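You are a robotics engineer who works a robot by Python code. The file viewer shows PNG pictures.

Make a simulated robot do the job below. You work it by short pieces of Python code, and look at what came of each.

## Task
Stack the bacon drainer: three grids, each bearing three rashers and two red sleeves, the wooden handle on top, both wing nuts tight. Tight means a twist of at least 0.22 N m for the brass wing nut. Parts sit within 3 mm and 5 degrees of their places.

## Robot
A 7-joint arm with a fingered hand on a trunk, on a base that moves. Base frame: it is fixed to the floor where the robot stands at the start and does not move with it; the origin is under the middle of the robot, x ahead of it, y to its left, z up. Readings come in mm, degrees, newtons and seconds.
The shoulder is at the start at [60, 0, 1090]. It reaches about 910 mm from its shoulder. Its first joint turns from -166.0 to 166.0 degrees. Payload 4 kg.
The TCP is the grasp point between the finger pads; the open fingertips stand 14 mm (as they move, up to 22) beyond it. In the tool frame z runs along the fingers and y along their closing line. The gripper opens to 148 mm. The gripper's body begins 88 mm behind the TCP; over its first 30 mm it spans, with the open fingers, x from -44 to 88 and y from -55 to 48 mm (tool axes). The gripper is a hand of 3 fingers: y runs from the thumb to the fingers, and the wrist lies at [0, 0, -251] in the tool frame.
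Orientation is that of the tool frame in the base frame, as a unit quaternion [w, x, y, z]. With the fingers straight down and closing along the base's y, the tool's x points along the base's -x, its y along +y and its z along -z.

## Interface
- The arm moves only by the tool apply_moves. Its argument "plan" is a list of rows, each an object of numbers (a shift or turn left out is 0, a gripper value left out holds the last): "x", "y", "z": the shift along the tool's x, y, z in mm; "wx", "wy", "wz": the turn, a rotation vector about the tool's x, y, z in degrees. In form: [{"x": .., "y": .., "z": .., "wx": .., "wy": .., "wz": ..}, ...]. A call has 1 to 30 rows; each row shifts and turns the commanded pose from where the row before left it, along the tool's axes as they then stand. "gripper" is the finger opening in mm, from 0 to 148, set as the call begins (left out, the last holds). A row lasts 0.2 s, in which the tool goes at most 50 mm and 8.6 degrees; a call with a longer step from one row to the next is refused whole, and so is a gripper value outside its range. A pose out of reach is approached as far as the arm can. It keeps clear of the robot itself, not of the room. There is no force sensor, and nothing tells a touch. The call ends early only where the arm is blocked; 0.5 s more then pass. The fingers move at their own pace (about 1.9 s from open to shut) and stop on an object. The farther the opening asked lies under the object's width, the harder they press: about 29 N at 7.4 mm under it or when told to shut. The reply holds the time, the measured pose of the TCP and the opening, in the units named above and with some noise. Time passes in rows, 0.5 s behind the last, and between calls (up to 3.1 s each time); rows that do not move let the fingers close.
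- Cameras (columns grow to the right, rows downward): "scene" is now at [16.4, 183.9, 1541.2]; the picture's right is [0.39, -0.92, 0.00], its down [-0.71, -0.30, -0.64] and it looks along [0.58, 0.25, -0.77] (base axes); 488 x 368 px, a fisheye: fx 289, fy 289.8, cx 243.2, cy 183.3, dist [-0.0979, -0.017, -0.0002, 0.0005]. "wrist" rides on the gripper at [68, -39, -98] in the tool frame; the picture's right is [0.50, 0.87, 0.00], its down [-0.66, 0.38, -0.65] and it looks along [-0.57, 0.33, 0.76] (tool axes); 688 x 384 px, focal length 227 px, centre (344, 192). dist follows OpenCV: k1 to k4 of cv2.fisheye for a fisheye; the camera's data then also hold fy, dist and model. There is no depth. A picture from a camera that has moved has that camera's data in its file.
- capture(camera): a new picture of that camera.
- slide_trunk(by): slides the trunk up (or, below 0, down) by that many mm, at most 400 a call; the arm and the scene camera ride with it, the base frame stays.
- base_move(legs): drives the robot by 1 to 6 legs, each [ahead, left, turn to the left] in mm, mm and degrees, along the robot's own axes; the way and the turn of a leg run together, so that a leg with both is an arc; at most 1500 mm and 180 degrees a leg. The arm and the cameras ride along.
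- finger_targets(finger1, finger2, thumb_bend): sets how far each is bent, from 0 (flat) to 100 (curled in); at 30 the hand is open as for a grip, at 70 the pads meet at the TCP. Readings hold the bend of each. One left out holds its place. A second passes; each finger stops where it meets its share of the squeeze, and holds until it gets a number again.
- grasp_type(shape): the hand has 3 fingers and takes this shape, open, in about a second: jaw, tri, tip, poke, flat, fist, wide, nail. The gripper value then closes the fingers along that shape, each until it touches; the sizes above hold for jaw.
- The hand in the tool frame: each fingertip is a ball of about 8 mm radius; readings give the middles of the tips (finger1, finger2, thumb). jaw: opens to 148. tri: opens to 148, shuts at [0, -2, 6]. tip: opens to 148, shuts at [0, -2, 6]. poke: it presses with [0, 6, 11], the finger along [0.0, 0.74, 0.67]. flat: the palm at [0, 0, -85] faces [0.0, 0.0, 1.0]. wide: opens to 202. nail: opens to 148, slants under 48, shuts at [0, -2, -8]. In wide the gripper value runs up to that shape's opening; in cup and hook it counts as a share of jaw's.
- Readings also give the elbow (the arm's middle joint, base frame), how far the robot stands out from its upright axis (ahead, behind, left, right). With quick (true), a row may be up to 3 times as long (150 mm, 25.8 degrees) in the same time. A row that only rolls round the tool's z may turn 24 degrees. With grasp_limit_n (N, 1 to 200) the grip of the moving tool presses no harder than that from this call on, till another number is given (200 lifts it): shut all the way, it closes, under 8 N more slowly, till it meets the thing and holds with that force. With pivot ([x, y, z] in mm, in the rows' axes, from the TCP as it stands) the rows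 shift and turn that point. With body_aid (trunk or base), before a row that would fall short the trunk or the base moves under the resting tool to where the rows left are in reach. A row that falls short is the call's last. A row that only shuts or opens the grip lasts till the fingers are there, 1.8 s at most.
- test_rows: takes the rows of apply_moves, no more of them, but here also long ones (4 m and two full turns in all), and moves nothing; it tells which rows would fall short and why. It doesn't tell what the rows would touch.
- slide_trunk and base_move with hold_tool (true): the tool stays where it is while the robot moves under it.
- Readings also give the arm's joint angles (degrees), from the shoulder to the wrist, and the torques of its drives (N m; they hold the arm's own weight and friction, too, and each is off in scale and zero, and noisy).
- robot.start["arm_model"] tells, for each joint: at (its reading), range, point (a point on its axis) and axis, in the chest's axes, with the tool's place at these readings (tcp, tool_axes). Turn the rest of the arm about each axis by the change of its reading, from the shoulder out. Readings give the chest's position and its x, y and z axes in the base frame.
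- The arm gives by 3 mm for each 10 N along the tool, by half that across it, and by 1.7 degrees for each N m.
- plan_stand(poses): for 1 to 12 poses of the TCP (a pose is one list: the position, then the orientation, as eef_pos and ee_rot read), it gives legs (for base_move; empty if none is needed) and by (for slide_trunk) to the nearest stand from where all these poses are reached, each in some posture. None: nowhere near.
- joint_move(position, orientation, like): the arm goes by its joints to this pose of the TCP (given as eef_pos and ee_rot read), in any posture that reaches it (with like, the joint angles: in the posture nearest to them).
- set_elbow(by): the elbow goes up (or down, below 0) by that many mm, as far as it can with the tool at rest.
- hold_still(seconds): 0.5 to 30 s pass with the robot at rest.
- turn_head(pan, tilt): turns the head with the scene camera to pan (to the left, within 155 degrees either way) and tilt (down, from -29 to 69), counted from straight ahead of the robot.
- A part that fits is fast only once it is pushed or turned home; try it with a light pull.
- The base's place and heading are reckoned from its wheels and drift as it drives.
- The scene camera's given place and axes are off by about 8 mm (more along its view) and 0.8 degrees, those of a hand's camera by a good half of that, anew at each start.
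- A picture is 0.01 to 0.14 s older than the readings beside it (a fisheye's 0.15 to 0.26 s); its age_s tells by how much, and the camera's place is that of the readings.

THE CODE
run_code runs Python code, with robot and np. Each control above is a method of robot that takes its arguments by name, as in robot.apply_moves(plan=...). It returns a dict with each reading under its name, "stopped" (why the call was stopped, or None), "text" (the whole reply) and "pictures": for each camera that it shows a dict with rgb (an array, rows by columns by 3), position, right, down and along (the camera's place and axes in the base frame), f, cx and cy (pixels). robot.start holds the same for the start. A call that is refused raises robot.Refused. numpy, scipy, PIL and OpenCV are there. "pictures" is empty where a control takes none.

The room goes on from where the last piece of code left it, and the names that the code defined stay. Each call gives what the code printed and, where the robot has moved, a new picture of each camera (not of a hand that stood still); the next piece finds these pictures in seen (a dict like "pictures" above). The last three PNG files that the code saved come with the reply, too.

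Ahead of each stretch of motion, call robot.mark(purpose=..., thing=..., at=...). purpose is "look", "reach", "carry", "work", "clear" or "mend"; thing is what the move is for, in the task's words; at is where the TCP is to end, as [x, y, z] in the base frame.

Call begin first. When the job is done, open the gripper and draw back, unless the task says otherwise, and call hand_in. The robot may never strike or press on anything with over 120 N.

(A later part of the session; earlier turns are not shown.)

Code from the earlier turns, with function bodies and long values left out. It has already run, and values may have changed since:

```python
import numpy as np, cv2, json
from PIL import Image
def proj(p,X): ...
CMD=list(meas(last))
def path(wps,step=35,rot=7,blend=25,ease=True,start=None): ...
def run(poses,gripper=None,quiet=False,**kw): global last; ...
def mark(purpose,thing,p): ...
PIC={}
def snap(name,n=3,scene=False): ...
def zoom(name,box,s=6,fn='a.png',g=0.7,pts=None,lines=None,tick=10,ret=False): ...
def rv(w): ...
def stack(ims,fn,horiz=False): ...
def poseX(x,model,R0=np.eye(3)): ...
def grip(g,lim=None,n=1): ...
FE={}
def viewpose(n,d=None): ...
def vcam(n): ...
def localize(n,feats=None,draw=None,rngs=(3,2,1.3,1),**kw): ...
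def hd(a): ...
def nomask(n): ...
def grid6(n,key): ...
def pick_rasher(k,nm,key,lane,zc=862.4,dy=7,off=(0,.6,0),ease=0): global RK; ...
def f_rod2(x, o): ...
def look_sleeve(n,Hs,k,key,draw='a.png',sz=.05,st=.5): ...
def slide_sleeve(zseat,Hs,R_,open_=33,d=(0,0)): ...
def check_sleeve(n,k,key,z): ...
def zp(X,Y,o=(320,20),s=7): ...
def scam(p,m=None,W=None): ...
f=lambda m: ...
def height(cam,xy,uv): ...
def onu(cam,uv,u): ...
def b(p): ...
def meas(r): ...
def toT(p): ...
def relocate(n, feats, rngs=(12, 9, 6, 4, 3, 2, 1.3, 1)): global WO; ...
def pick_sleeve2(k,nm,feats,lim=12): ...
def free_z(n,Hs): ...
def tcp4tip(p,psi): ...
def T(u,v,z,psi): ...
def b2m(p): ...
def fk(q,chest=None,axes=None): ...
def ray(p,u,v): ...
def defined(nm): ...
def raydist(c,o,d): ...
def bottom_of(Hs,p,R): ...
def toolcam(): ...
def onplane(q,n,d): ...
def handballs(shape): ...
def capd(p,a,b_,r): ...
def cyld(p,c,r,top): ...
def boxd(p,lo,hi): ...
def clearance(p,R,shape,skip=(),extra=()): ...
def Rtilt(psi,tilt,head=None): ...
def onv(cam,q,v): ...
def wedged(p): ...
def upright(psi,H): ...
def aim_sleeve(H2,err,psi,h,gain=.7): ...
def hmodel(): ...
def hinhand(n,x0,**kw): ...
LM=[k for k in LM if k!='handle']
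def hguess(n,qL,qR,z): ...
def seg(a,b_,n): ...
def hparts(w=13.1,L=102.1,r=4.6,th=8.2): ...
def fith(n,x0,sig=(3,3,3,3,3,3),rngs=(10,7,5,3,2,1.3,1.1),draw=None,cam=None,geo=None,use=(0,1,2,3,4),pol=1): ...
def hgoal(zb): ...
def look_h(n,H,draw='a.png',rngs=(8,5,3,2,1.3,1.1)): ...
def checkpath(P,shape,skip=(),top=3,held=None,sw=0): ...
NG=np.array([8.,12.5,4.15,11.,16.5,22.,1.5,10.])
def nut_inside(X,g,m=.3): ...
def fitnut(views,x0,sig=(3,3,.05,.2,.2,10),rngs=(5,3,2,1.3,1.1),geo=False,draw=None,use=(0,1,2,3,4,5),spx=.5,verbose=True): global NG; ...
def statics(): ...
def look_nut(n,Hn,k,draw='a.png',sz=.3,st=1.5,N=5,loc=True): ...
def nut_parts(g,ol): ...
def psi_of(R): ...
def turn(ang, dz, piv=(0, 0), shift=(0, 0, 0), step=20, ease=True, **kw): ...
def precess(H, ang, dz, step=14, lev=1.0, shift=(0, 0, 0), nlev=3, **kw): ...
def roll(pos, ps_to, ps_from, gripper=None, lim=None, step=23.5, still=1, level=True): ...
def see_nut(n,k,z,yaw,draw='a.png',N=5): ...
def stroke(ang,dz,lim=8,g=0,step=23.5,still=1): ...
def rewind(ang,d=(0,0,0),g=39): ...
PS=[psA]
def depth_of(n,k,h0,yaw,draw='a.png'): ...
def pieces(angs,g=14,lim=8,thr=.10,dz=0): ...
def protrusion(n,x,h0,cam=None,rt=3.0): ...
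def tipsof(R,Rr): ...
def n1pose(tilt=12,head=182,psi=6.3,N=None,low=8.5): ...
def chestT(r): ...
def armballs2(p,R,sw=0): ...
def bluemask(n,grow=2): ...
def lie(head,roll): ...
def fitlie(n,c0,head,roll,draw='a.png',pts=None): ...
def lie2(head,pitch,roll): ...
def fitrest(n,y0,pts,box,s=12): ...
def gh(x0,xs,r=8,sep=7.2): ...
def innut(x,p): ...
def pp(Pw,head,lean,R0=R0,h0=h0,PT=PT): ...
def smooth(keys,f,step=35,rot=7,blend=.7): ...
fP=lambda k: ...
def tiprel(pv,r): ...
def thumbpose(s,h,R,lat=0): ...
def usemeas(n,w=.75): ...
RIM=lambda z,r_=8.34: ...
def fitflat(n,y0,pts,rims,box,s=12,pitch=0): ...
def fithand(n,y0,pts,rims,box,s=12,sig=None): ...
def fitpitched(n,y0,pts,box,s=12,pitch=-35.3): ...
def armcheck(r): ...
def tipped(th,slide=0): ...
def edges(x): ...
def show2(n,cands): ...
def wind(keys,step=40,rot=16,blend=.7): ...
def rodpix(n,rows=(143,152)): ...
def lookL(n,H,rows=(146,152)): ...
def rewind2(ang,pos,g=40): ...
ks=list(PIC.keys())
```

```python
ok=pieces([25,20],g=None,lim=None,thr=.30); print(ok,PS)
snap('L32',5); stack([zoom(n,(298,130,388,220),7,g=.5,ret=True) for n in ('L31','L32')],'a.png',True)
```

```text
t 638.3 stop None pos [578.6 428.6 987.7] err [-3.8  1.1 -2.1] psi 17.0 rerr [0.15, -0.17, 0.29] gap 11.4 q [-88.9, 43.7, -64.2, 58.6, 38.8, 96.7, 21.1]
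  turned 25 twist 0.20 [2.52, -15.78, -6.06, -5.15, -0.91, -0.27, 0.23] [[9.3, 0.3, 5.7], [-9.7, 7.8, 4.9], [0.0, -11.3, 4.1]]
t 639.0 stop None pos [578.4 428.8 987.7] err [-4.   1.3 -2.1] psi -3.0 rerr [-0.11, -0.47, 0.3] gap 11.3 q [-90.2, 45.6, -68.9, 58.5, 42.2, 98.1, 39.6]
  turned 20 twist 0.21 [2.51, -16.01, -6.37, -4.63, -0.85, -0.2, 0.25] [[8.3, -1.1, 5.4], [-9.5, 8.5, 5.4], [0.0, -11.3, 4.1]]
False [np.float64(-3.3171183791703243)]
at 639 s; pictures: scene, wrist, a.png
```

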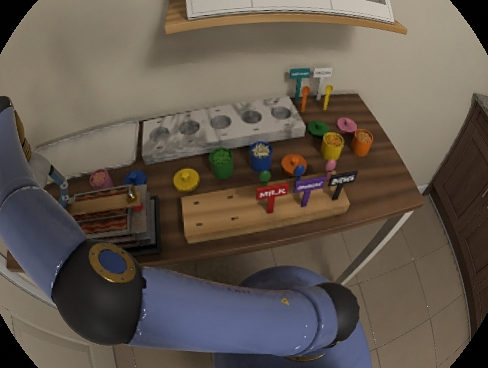

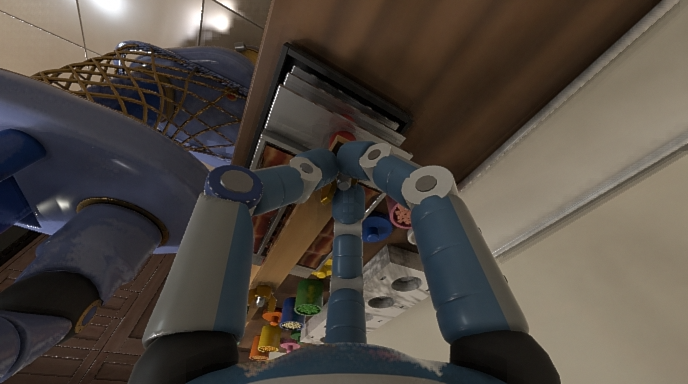

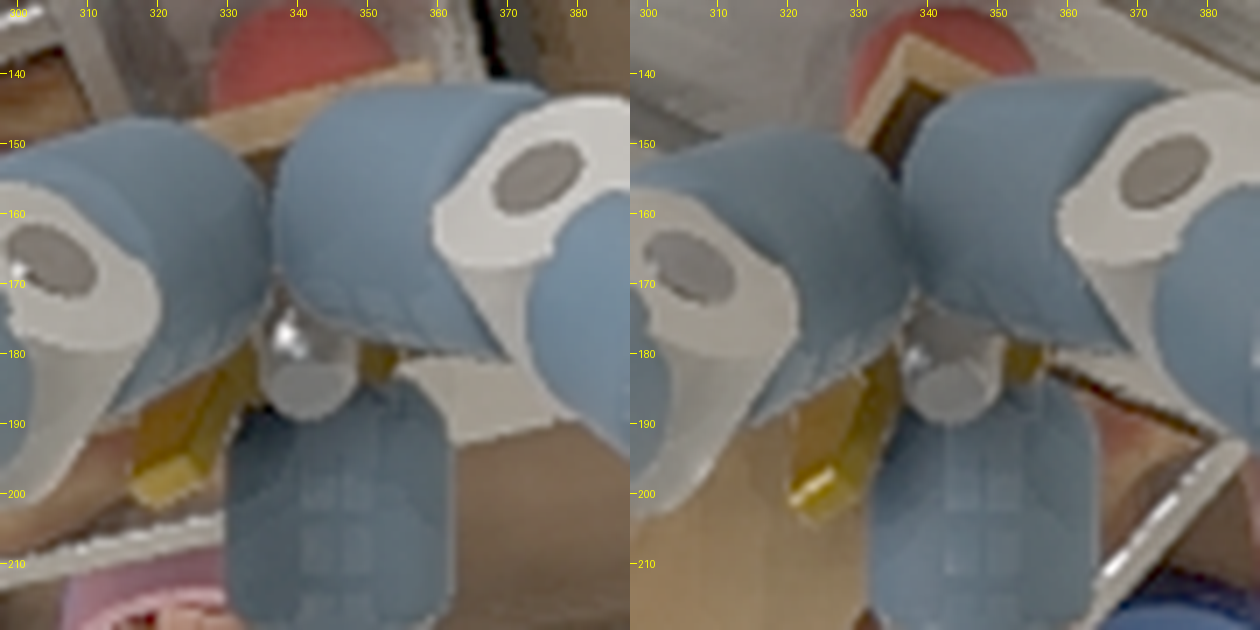

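```python
ok=pieces([20,14],g=None,lim=None,thr=.30); print(ok,PS)
snap('L33',5); stack([zoom(n,(298,130,388,220),7,g=.5,ret=True) for n in ('L32','L33')],'a.png',True)
```

```text
t 639.7 stop None pos [578.4 429.1 988.4] err [-4.   1.6 -1.5] psi -22.7 rerr [0.17, -0.43, 0.58] gap 11.0 q [-91.0, 46.5, -71.4, 58.9, 44.0, 98.5, 58.4]
  turned 20 twist 0.33 [1.82, -16.07, -6.57, -3.39, -1.03, 0.76, 0.37] [[8.3, -1.1, 5.4], [-10.9, 10.2, 5.8], [0.0, -11.3, 4.1]]
True [np.float64(-23.317118379170324)]
at 640 s; pictures: scene, wrist, a.png
```

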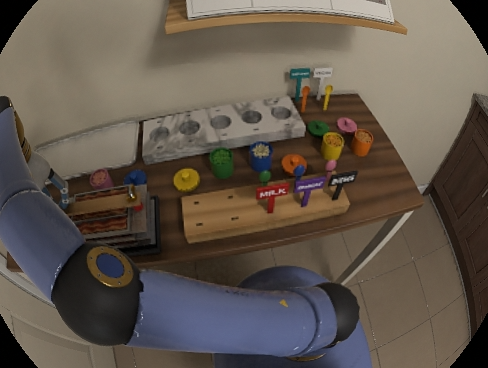

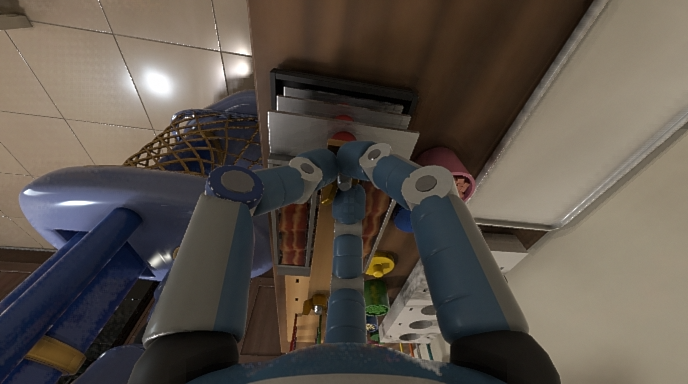

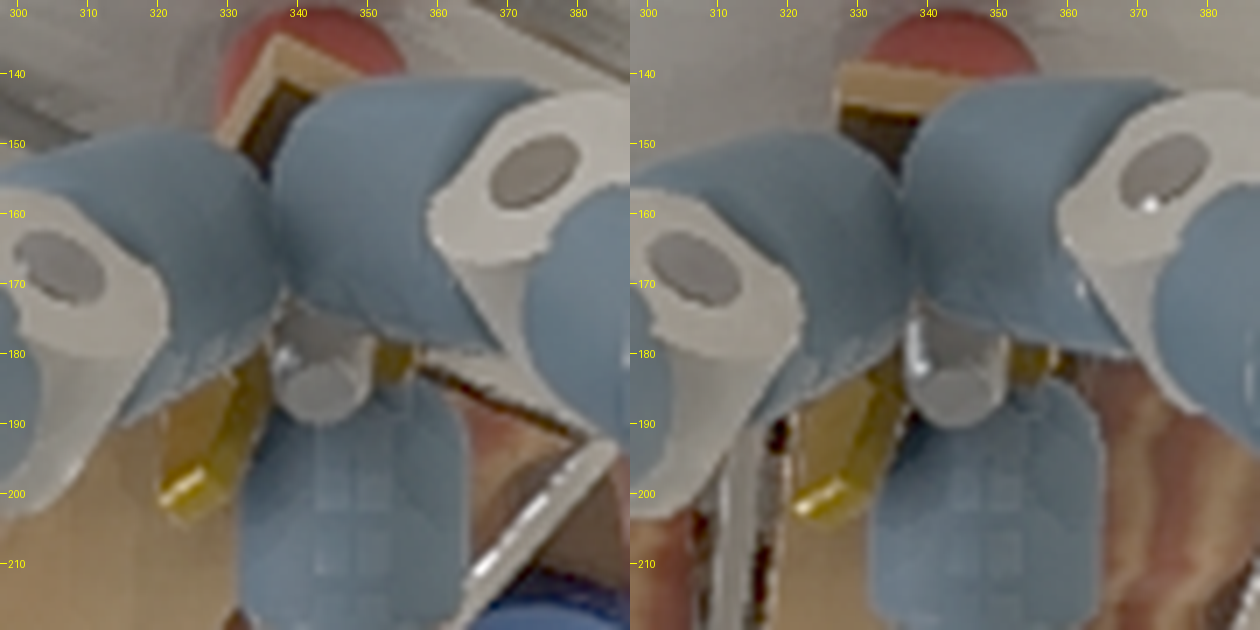

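```python
ok=pieces([13],g=None,lim=None,thr=.30); print(ok,PS)
snap('L34',5); stack([zoom(n,(298,130,388,220),7,g=.5,ret=True) for n in ('L33','L34')],'a.png',True)
```

```text
t 640.5 stop None pos [580.8 431.2 987.3] err [-1.6  3.7 -2.6] psi -35.7 rerr [0.18, -0.66, 0.59] gap 11.1 q [-91.3, 48.1, -74.6, 58.3, 46.7, 100.0, 70.3]
  turned 13 twist 0.41 [2.54, -16.05, -6.35, -3.41, -0.96, 0.94, 0.44] [[8.4, -2.9, 5.7], [-10.9, 10.2, 5.8], [0.0, -11.3, 4.1]]
True [np.float64(-36.317118379170324)]
at 640 s; pictures: scene, wrist, a.png
```

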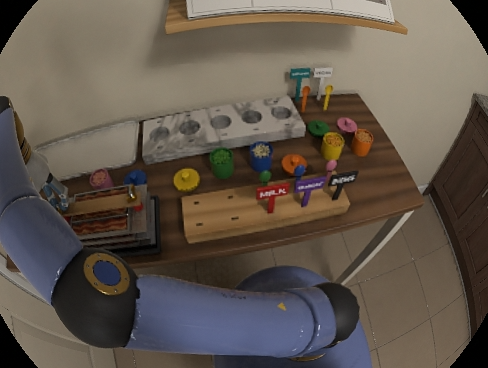

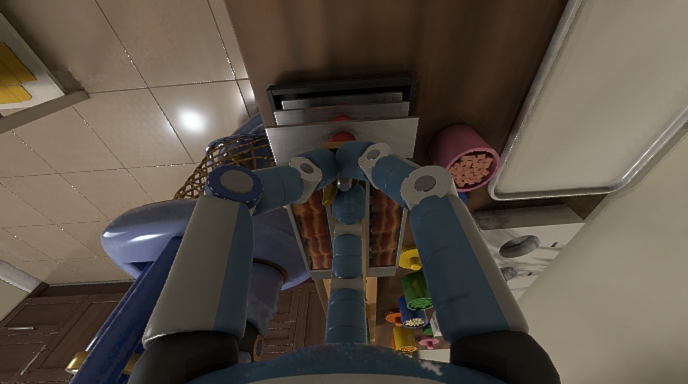

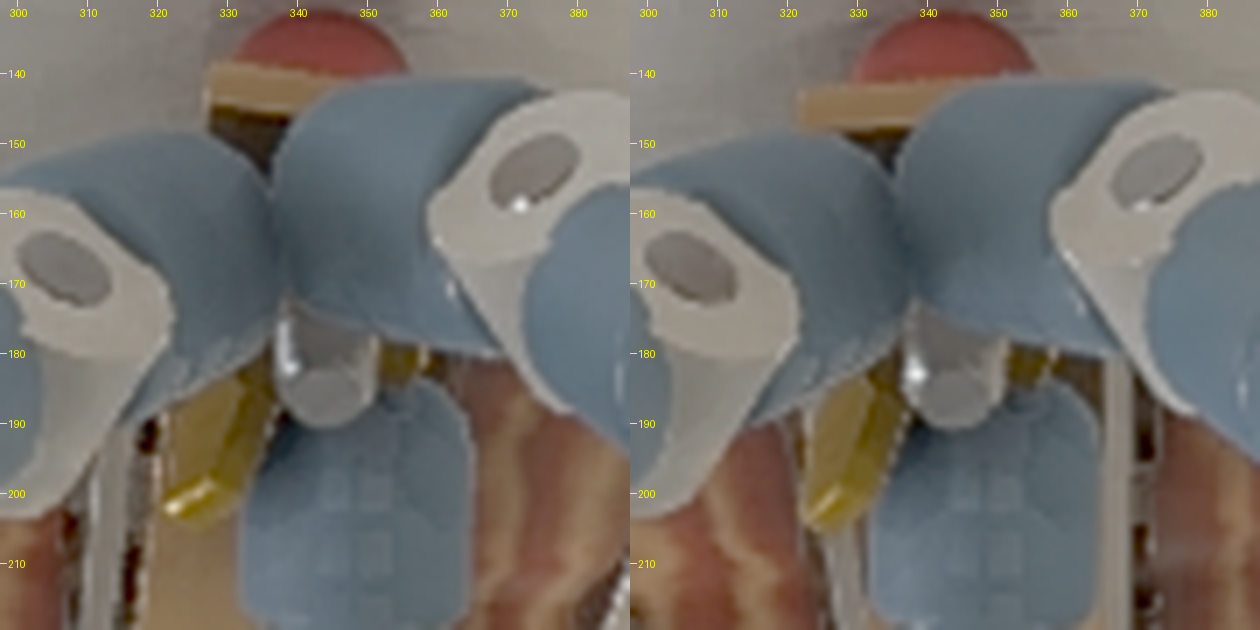

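```python
mark('clear','brass wing nut',CMD[0])
r=grip(44,n=1); print(r['joint torques'])
d,yaw=depth_of('L35','rodL',17.7,PS[0]+78)
```

```text
t 642.3 stop None pos [579.5 427.7 988.8] err [-2.9  0.2 -1.1] psi -36.2 rerr [0.14, -0.08, 0.11] gap 44.9 q [-91.1, 48.0, -74.6, 58.4, 46.9, 100.4, 70.7]
tips [[26.9, 15.3, 6.3], [-26.0, 14.9, 5.9], [-0.3, -30.0, 5.8]] [58.0, 58.0, 58.0]
[0.29, -14.86, -4.98, -4.37, 0.06, 0.0, 0.01]
L35 [0.04, -0.12, -0.49, 0.09, 0.02, 0.04] sd [0.1, 0.15, 0.23] vs cmd [-2.4 -0.  -1.1] [0.2, -0.01, 0.09] n 514
nut [580.93, 425.92, 971.75, 0.0, 0.16, 39.64] 0:17/0.33 1:23/0.49 2:20/0.37 3:10/0.17 5:12/0.25
DEPTH 17.86  yaw 39.6 in hand 75.9 tcp [-0.9, 1.53, 988.76]
at 642 s; pictures: scene, wrist, a.png
```

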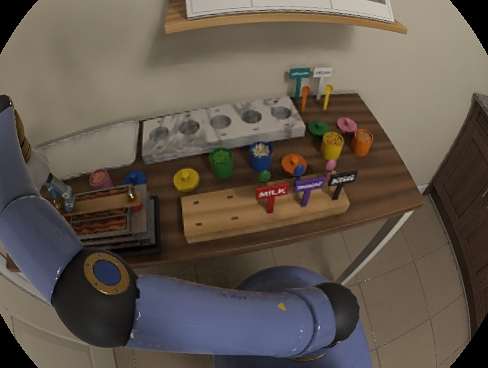

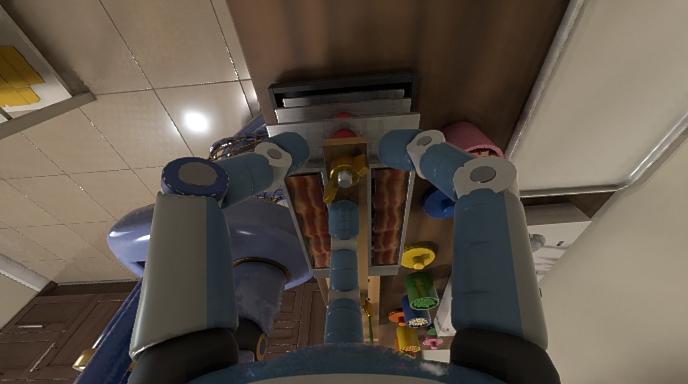

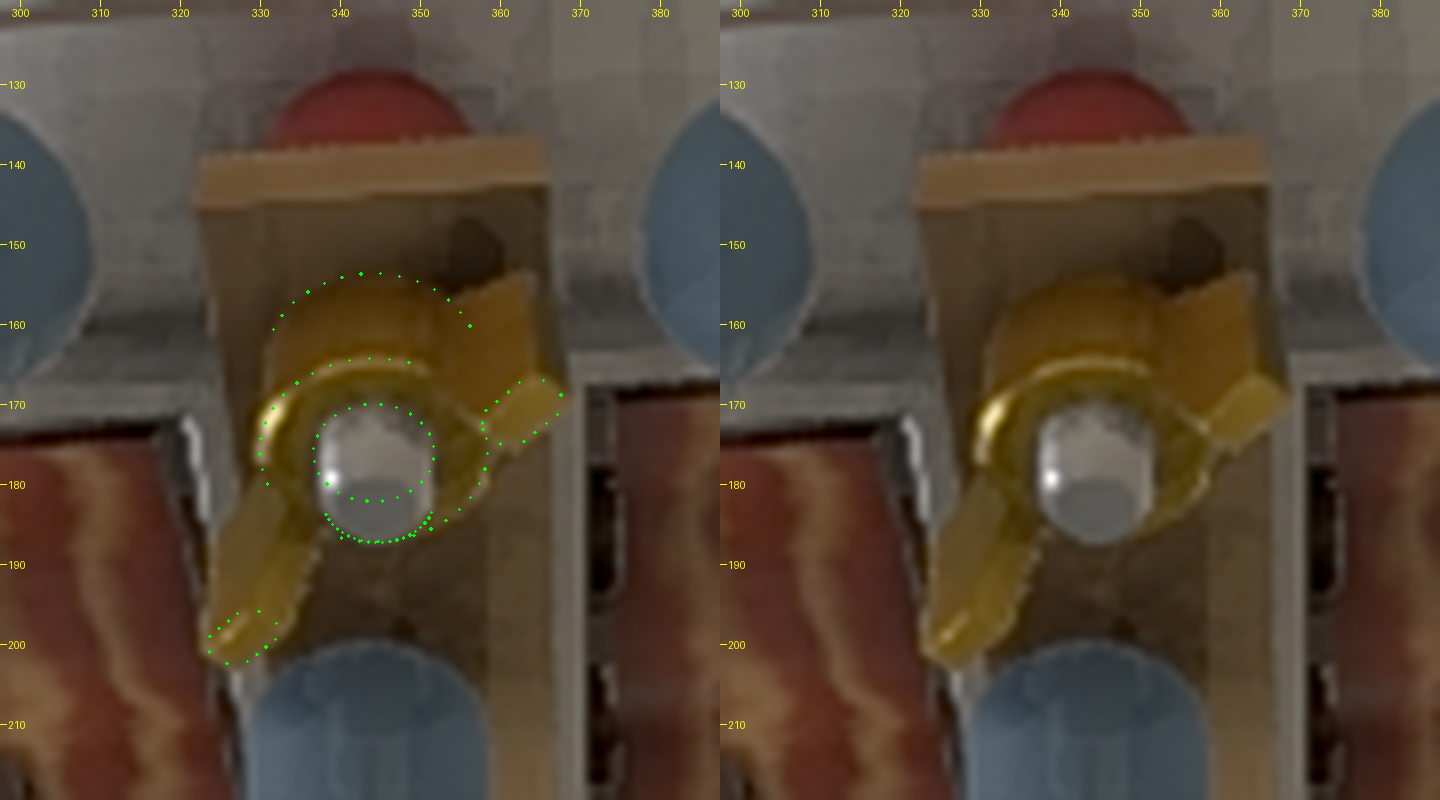

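```python
tgt=np.array([490.,420.,1070.])
P=path([(CMD[0]+[0,0,42],None),(tgt,None)],step=30,blend=18)
try: checkpath(P)
except Exception as ex: print('chk',ex)
mark('clear','brass wing nut',tgt)
r=run(P,75); armcheck(r)
snap('F1',6,scene=True)
Image.fromarray(np.clip(PIC['F1']['rgb'],0,255).astype(np.uint8)).resize((1376,768),Image.LANCZOS).save('a.png')
```

```text
chk checkpath() missing 1 required positional argument: 'shape'
t 644.5 stop None pos [ 485.8  421.2 1068.3] err [-4.2  1.2 -1.7] psi -36.2 rerr [0.0, 0.0, 0.11] gap 74.4 q [-103.4, 40.6, -79.3, 56.3, 42.5, 108.6, 79.9]
elbow [ 288.2  198.1 1191.4] wrist [ 485.8  421.2 1319.3] upper-signs 173 fore-signs 299 shelf 284
at 644 s; pictures: scene, wrist, a.png
```

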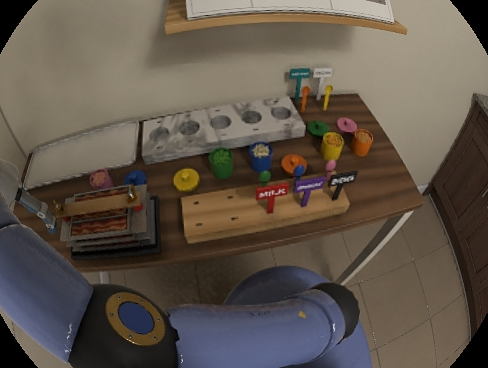

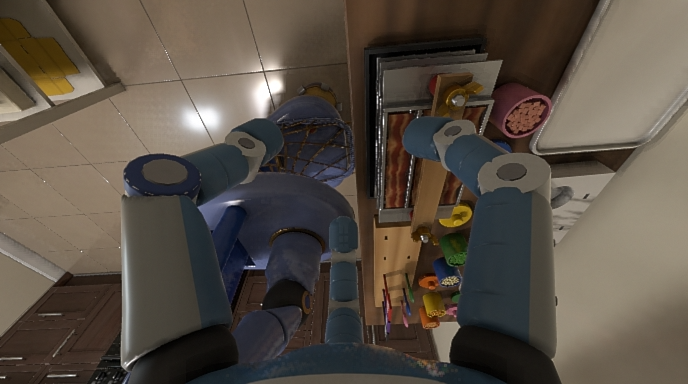

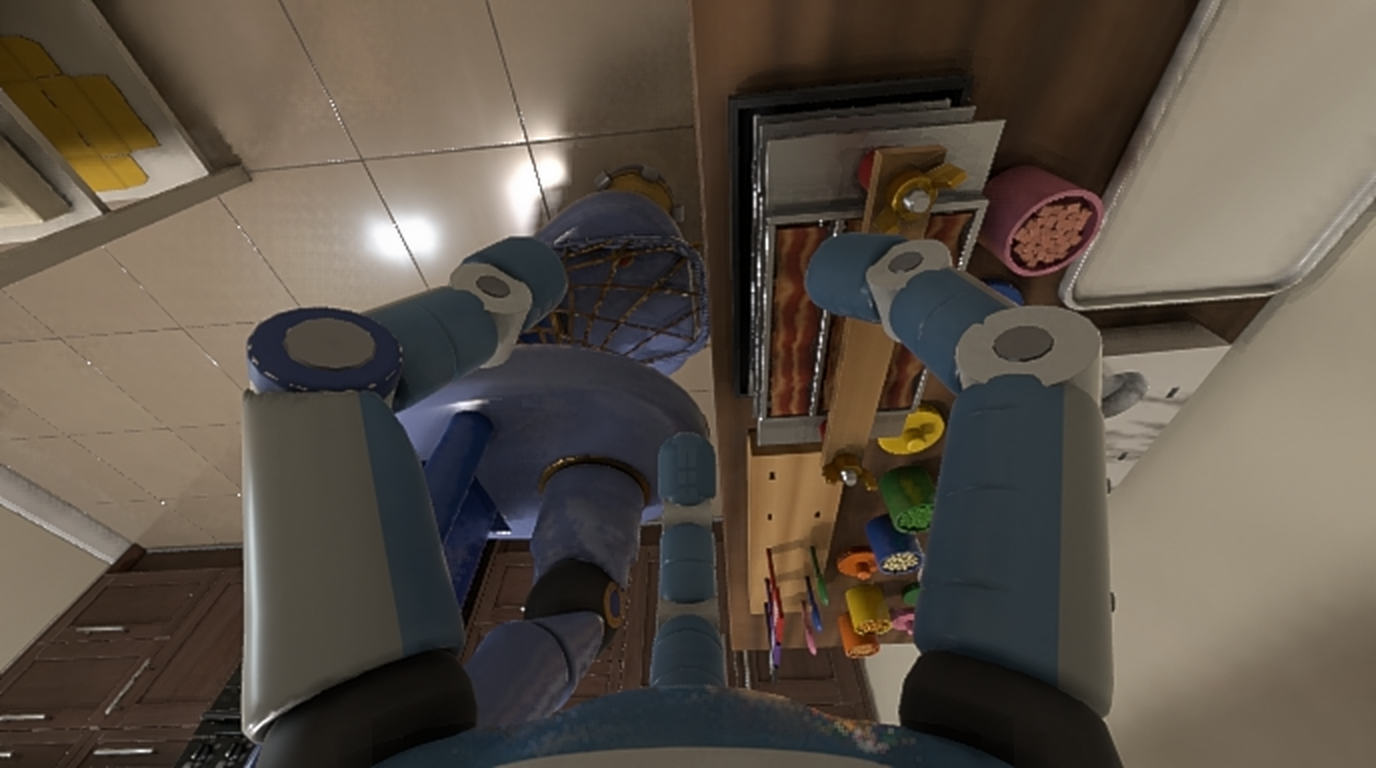

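```python
snap('F2',10,scene=True)
stack([zoom('F2s',(35,160,175,270),9,g=.7,ret=True)],'a.png',True)
s0=robot.start['pictures']['scene']['rgb']; s1=np.clip(PIC['F2s']['rgb'],0,255).astype(np.uint8)
Image.fromarray(np.hstack([s0,s1])).resize((1708,644),Image.LANCZOS).save('b.png')
stack([zoom('F2',(350,30,520,260),5,g=.6,ret=True)],'c.png',True)
print({k:np.round(v['x'],1).tolist() for k,v in FE.items()})
```

```text
{'blue': [702.1, 284.0, 871.4, 29.8], 'yel': [675.5, 157.8, 871.7, 29.6], 'wood': [561.2, -1.8, 896.7, -1.2, 45.3, 172.7], 'marble': [813.5, 52.3, 897.7, 0.2, 65.1, 205.4], 'mh0': [813.0, 212.4, 897.6, 26.7], 'mh1': [813.3, 133.0, 897.8, 26.7], 'mh2': [813.2, 53.2, 897.9, 26.5], 'mh3': [814.6, -28.1, 897.4, 26.6], 'rodL': [581.0, 426.4, 989.0, 4.0], 'rodR': [577.0, 250.4, 989.3, 4.0], 'rim': [578.5, 338.5, 878.3, -1.3, 60.8, 106.9], 'pink': [700.0, 367.9, 910.6, 22.8], 'rX': [850.7, 538.8, 868.6, -2.1, 65.7, 12.6, 2.1, 0.7, -0.1, 0.2], 'G3': [578.1, 337.8, 936.3, -1.3], 'hX': [678.6, 617.9, 868.5, 1.1, 13.1, 102.1, 4.6], 'H': [578.5, 338.8, 972.0, -1.4, 13.1, 102.1, 4.6]}
at 644 s; pictures: a.png, b.png, c.png
```

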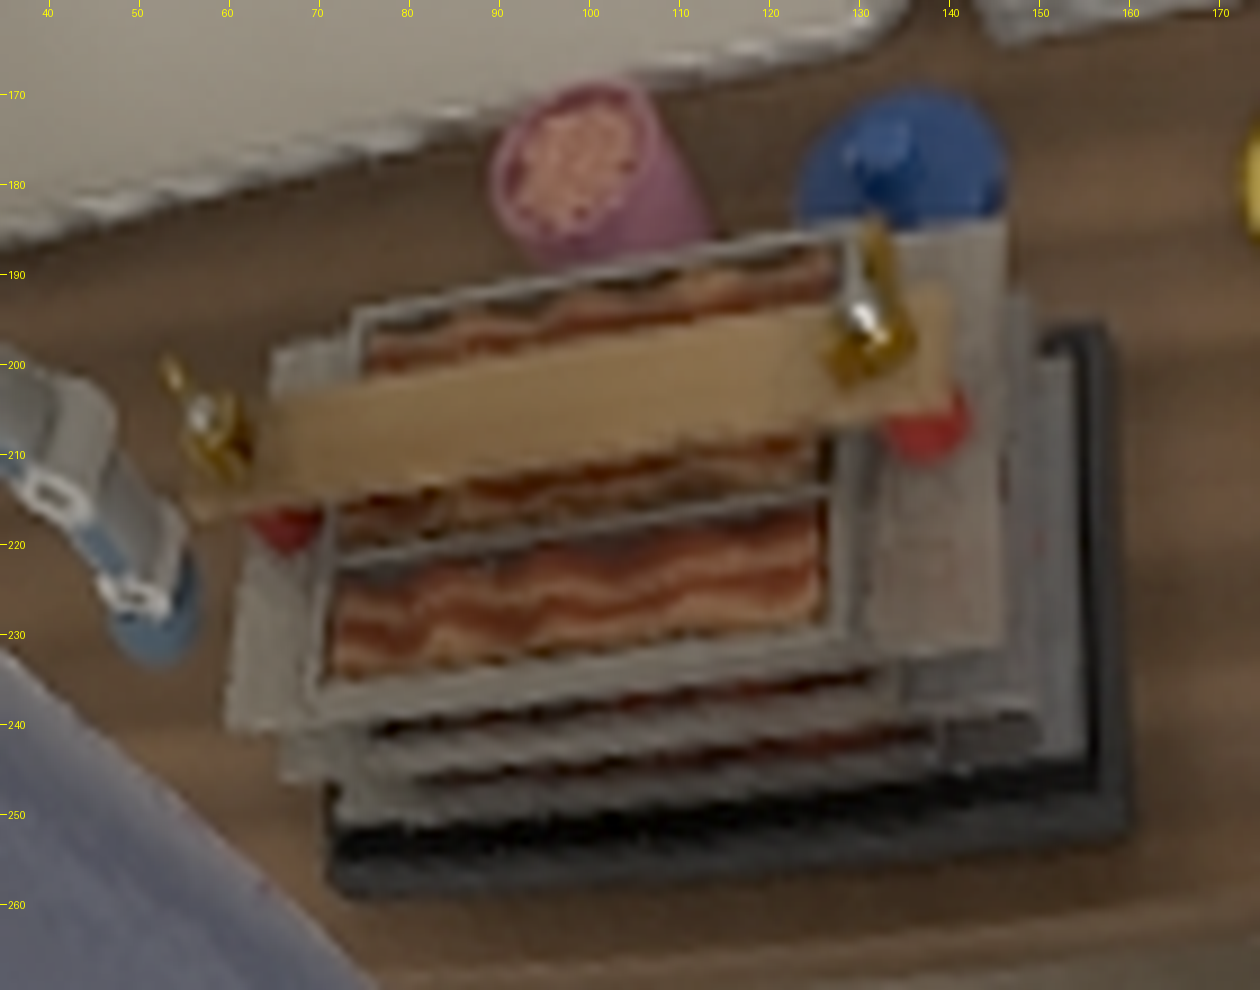

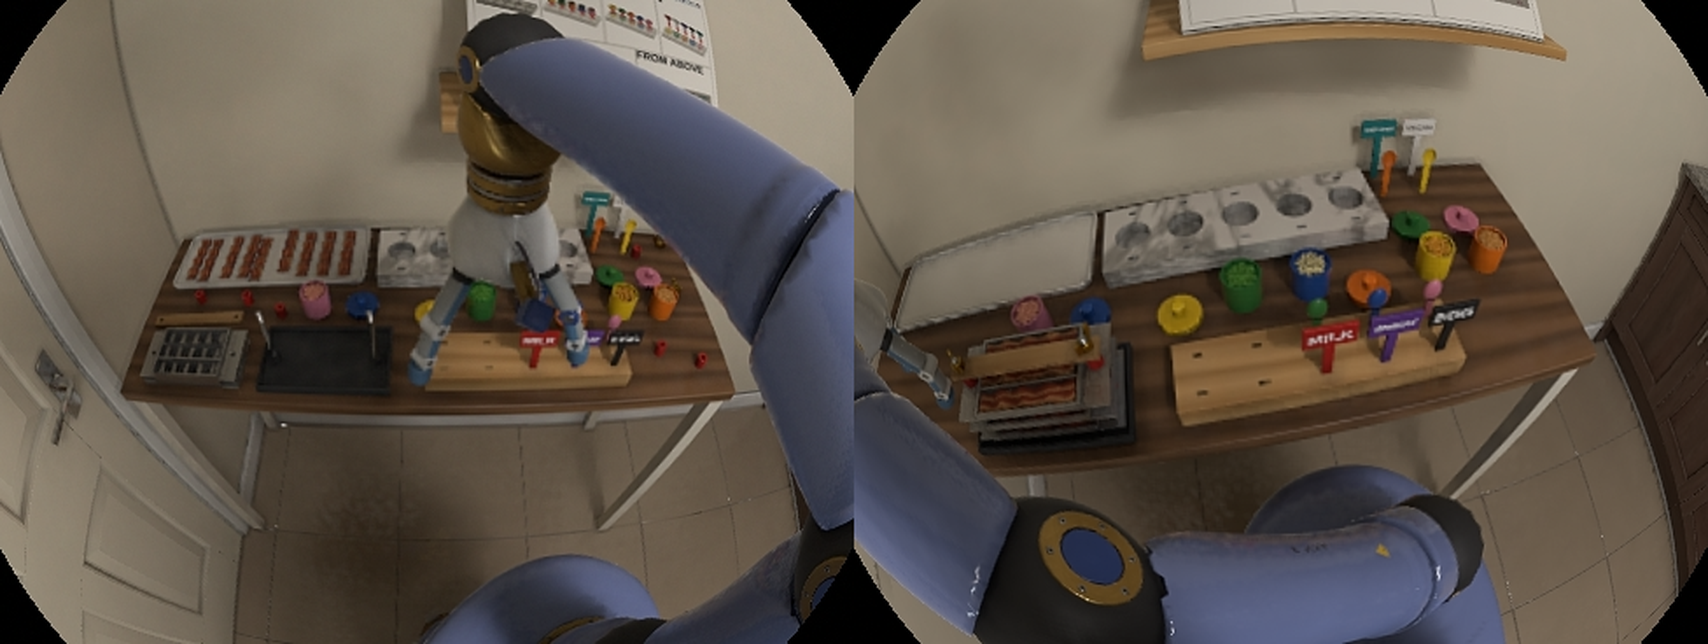

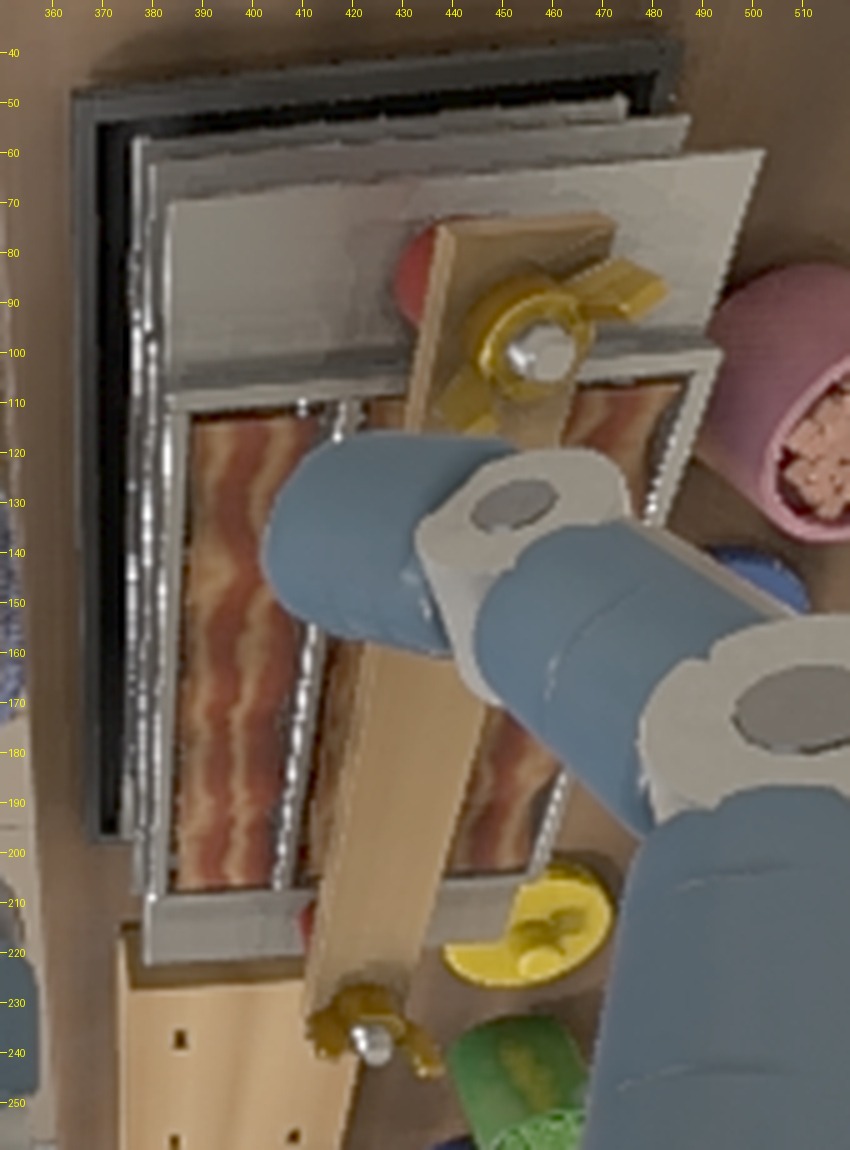

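```python
PIC['F2']['static']=statics(); localize('F2',feats=LM+['G3','pink','H'],rngs=(4,3,2,1.3,1))
y0=psi_of(viewpose('n2t3')[1])+150
xa=fitnut([(nomask('n2t3'),vcam('n2t3'))],[*FE['rodR']['x'][:2],971.8,0,0,y0],sig=(2,2,.1,.3,.3,10),rngs=(5,3,2,1.3,1.1),use=(0,1,2,3,5))
xb=fitnut([(nomask('F2'),vcam('F2'))],xa,sig=(2,2,.1,.3,.3,15),rngs=(3,2,1.3,1.1),use=(0,1,2,3,5),draw='a.png')
xc=fitnut([(nomask('F2'),vcam('F2'))],[581,426.2,971.8,0,0,39.6],sig=(2,2,.1,.3,.3,15),rngs=(3,2,1.3,1.1),use=(0,1,2,3,5),draw='b.png')
print(xa[5]%180,xb[5]%180,xc[5]%180)
```

```text
F2 [0.72, -0.3, -0.22, -0.04, 0.06, 0.18] sd [0.17, 0.14, 0.29] vs cmd [-2.1  0.5 -1.5] [0.0, 0.04, 0.24] n 696
nut [576.52, 251.13, 971.78, 0.01, 0.19, 149.52] 0:11/0.32 1:20/0.11 2:7/0.51 3:7/0.38 5:6/0.29
nut [576.47, 249.35, 971.79, -0.07, 0.23, 161.59] 0:15/0.42 1:14/0.17 2:20/0.26 3:13/0.10 5:10/0.13
nut [581.22, 426.25, 971.8, 0.02, 0.01, 40.88] 0:8/0.29 1:21/0.27 2:20/0.21 3:5/0.06 5:7/0.27
149.5217471089329 161.59316710774817 40.87502561776429
at 644 s; pictures: a.png, b.png
```

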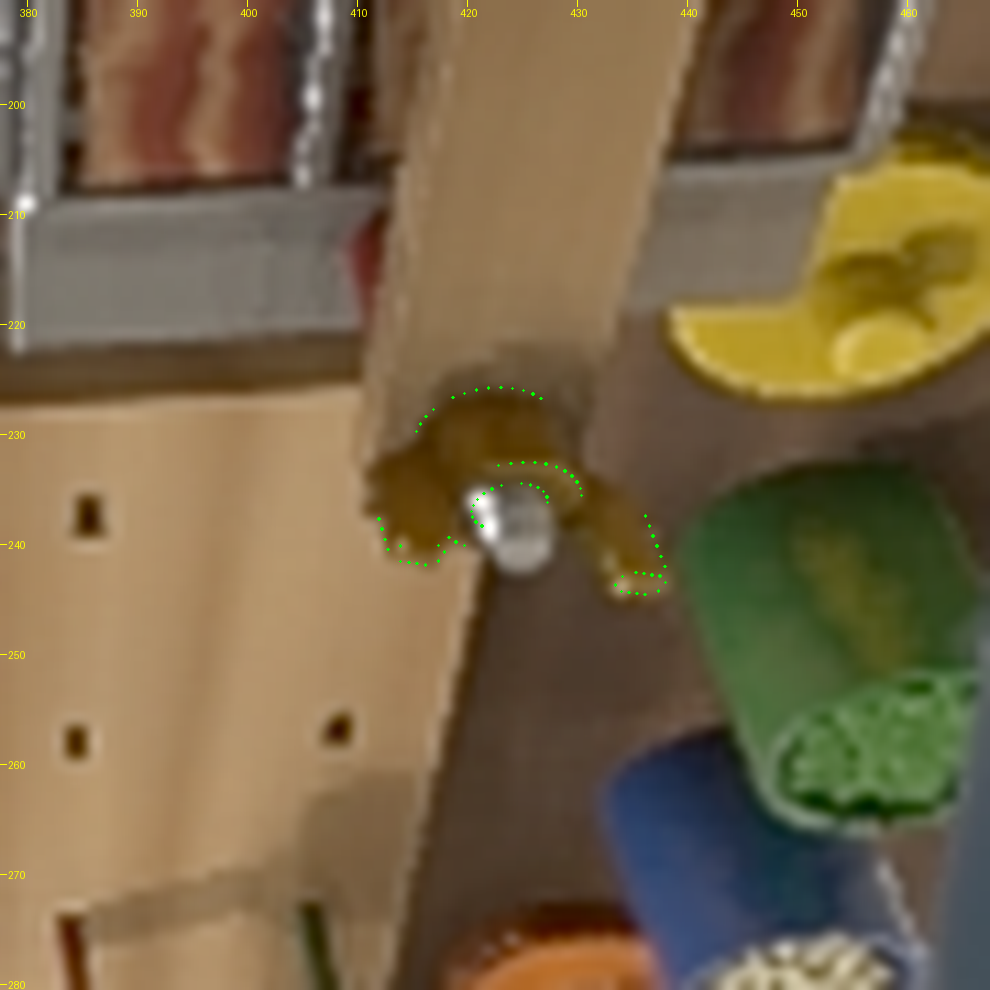

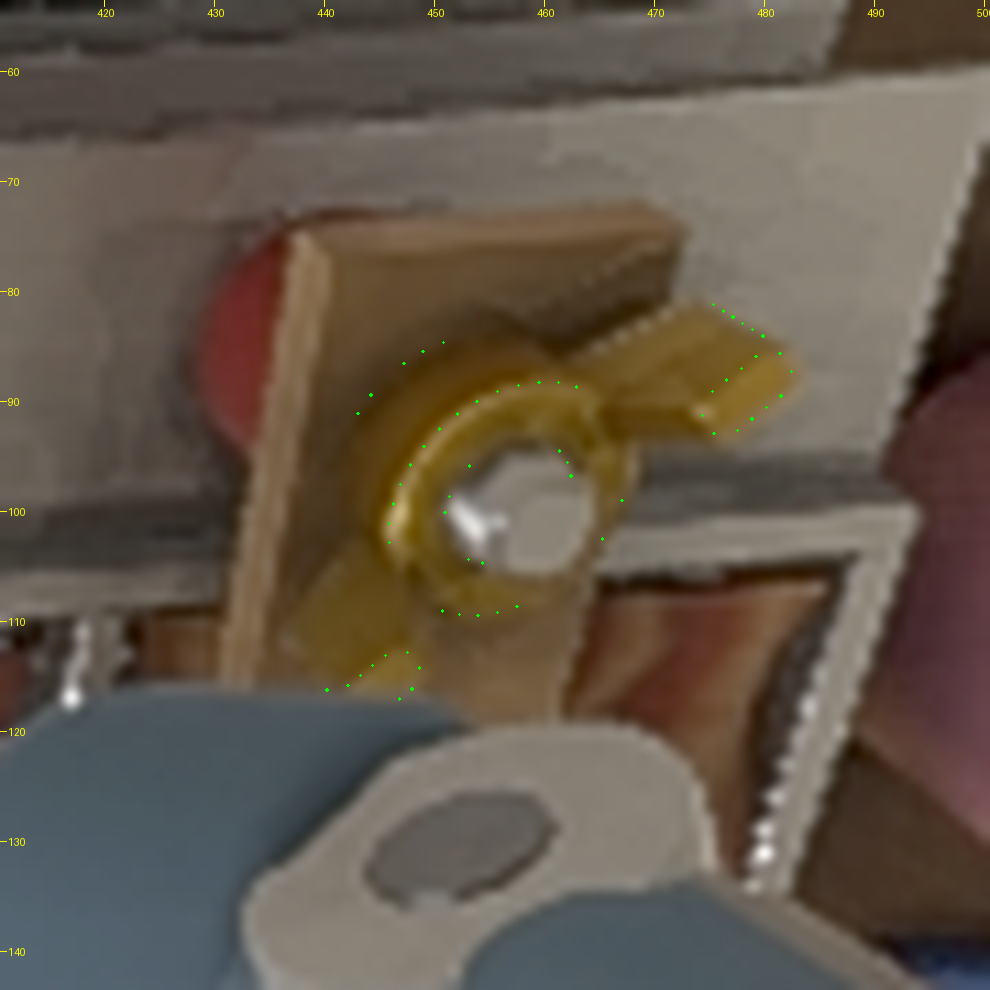

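```python
ims=[]
for n in ['n2t3','m0','L26','L31','L33','F2']:
    try:
        PIC[n]['static']=statics(); localize(n,feats=LM+['G3','pink','H'],rngs=(4,3,2,1.3,1))
        cam=vcam(n); c=proj(cam,np.array([577,250.4,984.]))[0]; print(n,'px',c,'cam',cam['position'])
        if not (25<c[0]<665 and 25<c[1]<365): continue
        for y0 in (148,163):
            x=fitnut([(nomask(n),cam)],[*FE['rodR']['x'][:2],971.8,0,0,y0],sig=(2,2,.1,.3,.3,20),rngs=(4,3,2,1.3,1.1),use=(0,1,2,3,5))
        ol=rv(x[3:]).T@(cam['position']-x[:3]); q=np.vstack([proj(cam,poseX(x,P[:2])[0]) for P in nut_parts(NG,ol)[:4]])
        c=c.astype(int); ims.append(zoom(n,(c[0]-32,c[1]-32,c[0]+32,c[1]+32),8,g=.55,ret=True,pts=q))
    except Exception as ex: print(n,'err',repr(ex)[:200])
stack(ims[:3],'a.png',True)
if ims[3:]: stack(ims[3:],'b.png',True)
```

```text
n2t3 [0.51, 0.24, -0.37, -0.09, 0.04, -0.01] sd [0.07, 0.19, 0.16] vs cmd [-0.7  0.1 -1.3] [-0.21, -0.1, 0.03] n 443
n2t3 px [341.2 175.3] cam [ 543.4  321.9 1089.4]
nut [576.44, 251.02, 971.79, -0.05, 0.18, 149.03] 0:12/0.39 1:19/0.12 2:7/0.49 3:7/0.25 5:6/0.24
nut [576.12, 250.84, 971.8, -0.03, -0.02, 160.8] 0:12/0.22 1:17/0.33 2:17/0.19 3:8/0.14 5:10/0.16
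m0 [-0.0, -0.0, -0.53, -0.02, 0.07, 0.0] sd [0.22, 0.17, 0.37] vs cmd [-1.  -0.4 -1.3] [-0.03, 0.02, 0.03] n 365
m0 px [498.9 -95.7] cam [ 535.2  193.2 1131.8]
L26 [1.07, -0.58, -0.64, 0.06, -0.0, -0.0] sd [0.13, 0.23, 0.23] vs cmd [-1.7 -1.7 -1.6] [-0.04, 0.09, -0.11] n 374
L26 px [582.6 218.8] cam [ 660.9  441.5 1092.2]
nut [575.3, 249.67, 971.82, 0.15, -0.06, 160.04] 0:14/0.26 1:12/0.25 2:13/0.45 3:10/0.06 5:12/0.13
nut [575.2, 249.63, 971.84, 0.13, -0.06, 163.08] 0:15/0.47 1:12/0.26 2:17/0.38 3:11/0.09 5:12/0.19
L31 [0.58, 0.26, -0.61, -0.0, 0.06, 0.04] sd [0.11, 0.23, 0.2] vs cmd [-2.3  0.6 -1.8] [0.07, 0.24, 0.06] n 488
L31 px [109.2 235.5] cam [ 506.   452.8 1089.4]
nut [575.91, 250.17, 971.81, 0.13, -0.02, 161.21] 0:18/0.50 1:10/0.59 2:16/0.34 3:14/0.11 5:11/0.14
nut [575.94, 250.13, 971.81, 0.11, -0.04, 161.17] 0:17/0.43 1:9/0.46 2:16/0.35 3:14/0.14 5:11/0.18
L33 [1.18, -0.32, -0.34, 0.04, 0.06, 0.16] sd [0.15, 0.19, 0.27] vs cmd [-1.8  1.  -1.8] [0.19, -0.31, 0.56] n 304
L33 px [319.2 306.9] cam [ 570.4  506.1 1089.3]
nut [575.83, 247.61, 971.81, -0.02, -0.01, 176.62] 0:19/0.37 1:17/0.39 2:9/0.08 3:13/0.09 5:6/0.19
nut [575.81, 247.62, 971.81, -0.02, -0.02, 176.5] 0:20/0.41 1:17/0.38 2:9/0.05 3:13/0.10 5:6/0.19
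F2 [0.72, -0.3, -0.22, -0.04, 0.06, 0.18] sd [0.17, 0.14, 0.29] vs cmd [-2.1  0.5 -1.5] [0.0, 0.04, 0.24] n 696
F2 px [424.5 236.5] cam [ 496.6  498.6 1169.5]
nut [576.48, 249.42, 971.8, -0.07, 0.05, 161.57] 0:14/0.41 1:15/0.23 2:20/0.25 3:14/0.14 5:10/0.21
nut [576.49, 249.41, 971.8, -0.07, 0.05, 161.62] 0:14/0.43 1:15/0.21 2:20/0.27 3:14/0.13 5:10/0.17
at 644 s; pictures: a.png, b.png
```

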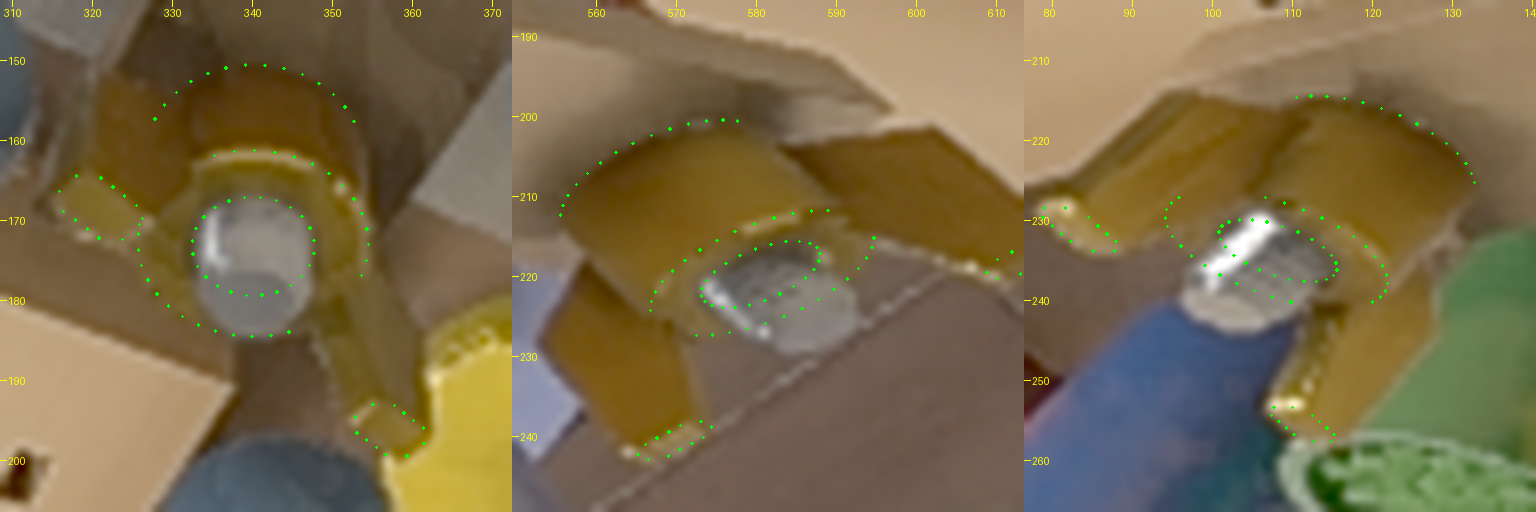

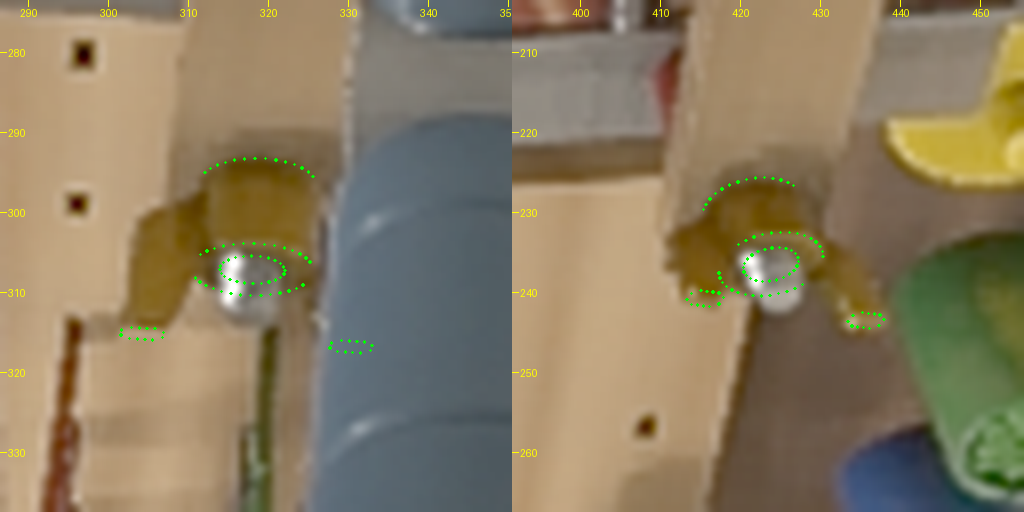

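Request:
hand_in()

```text
Handed in.
```

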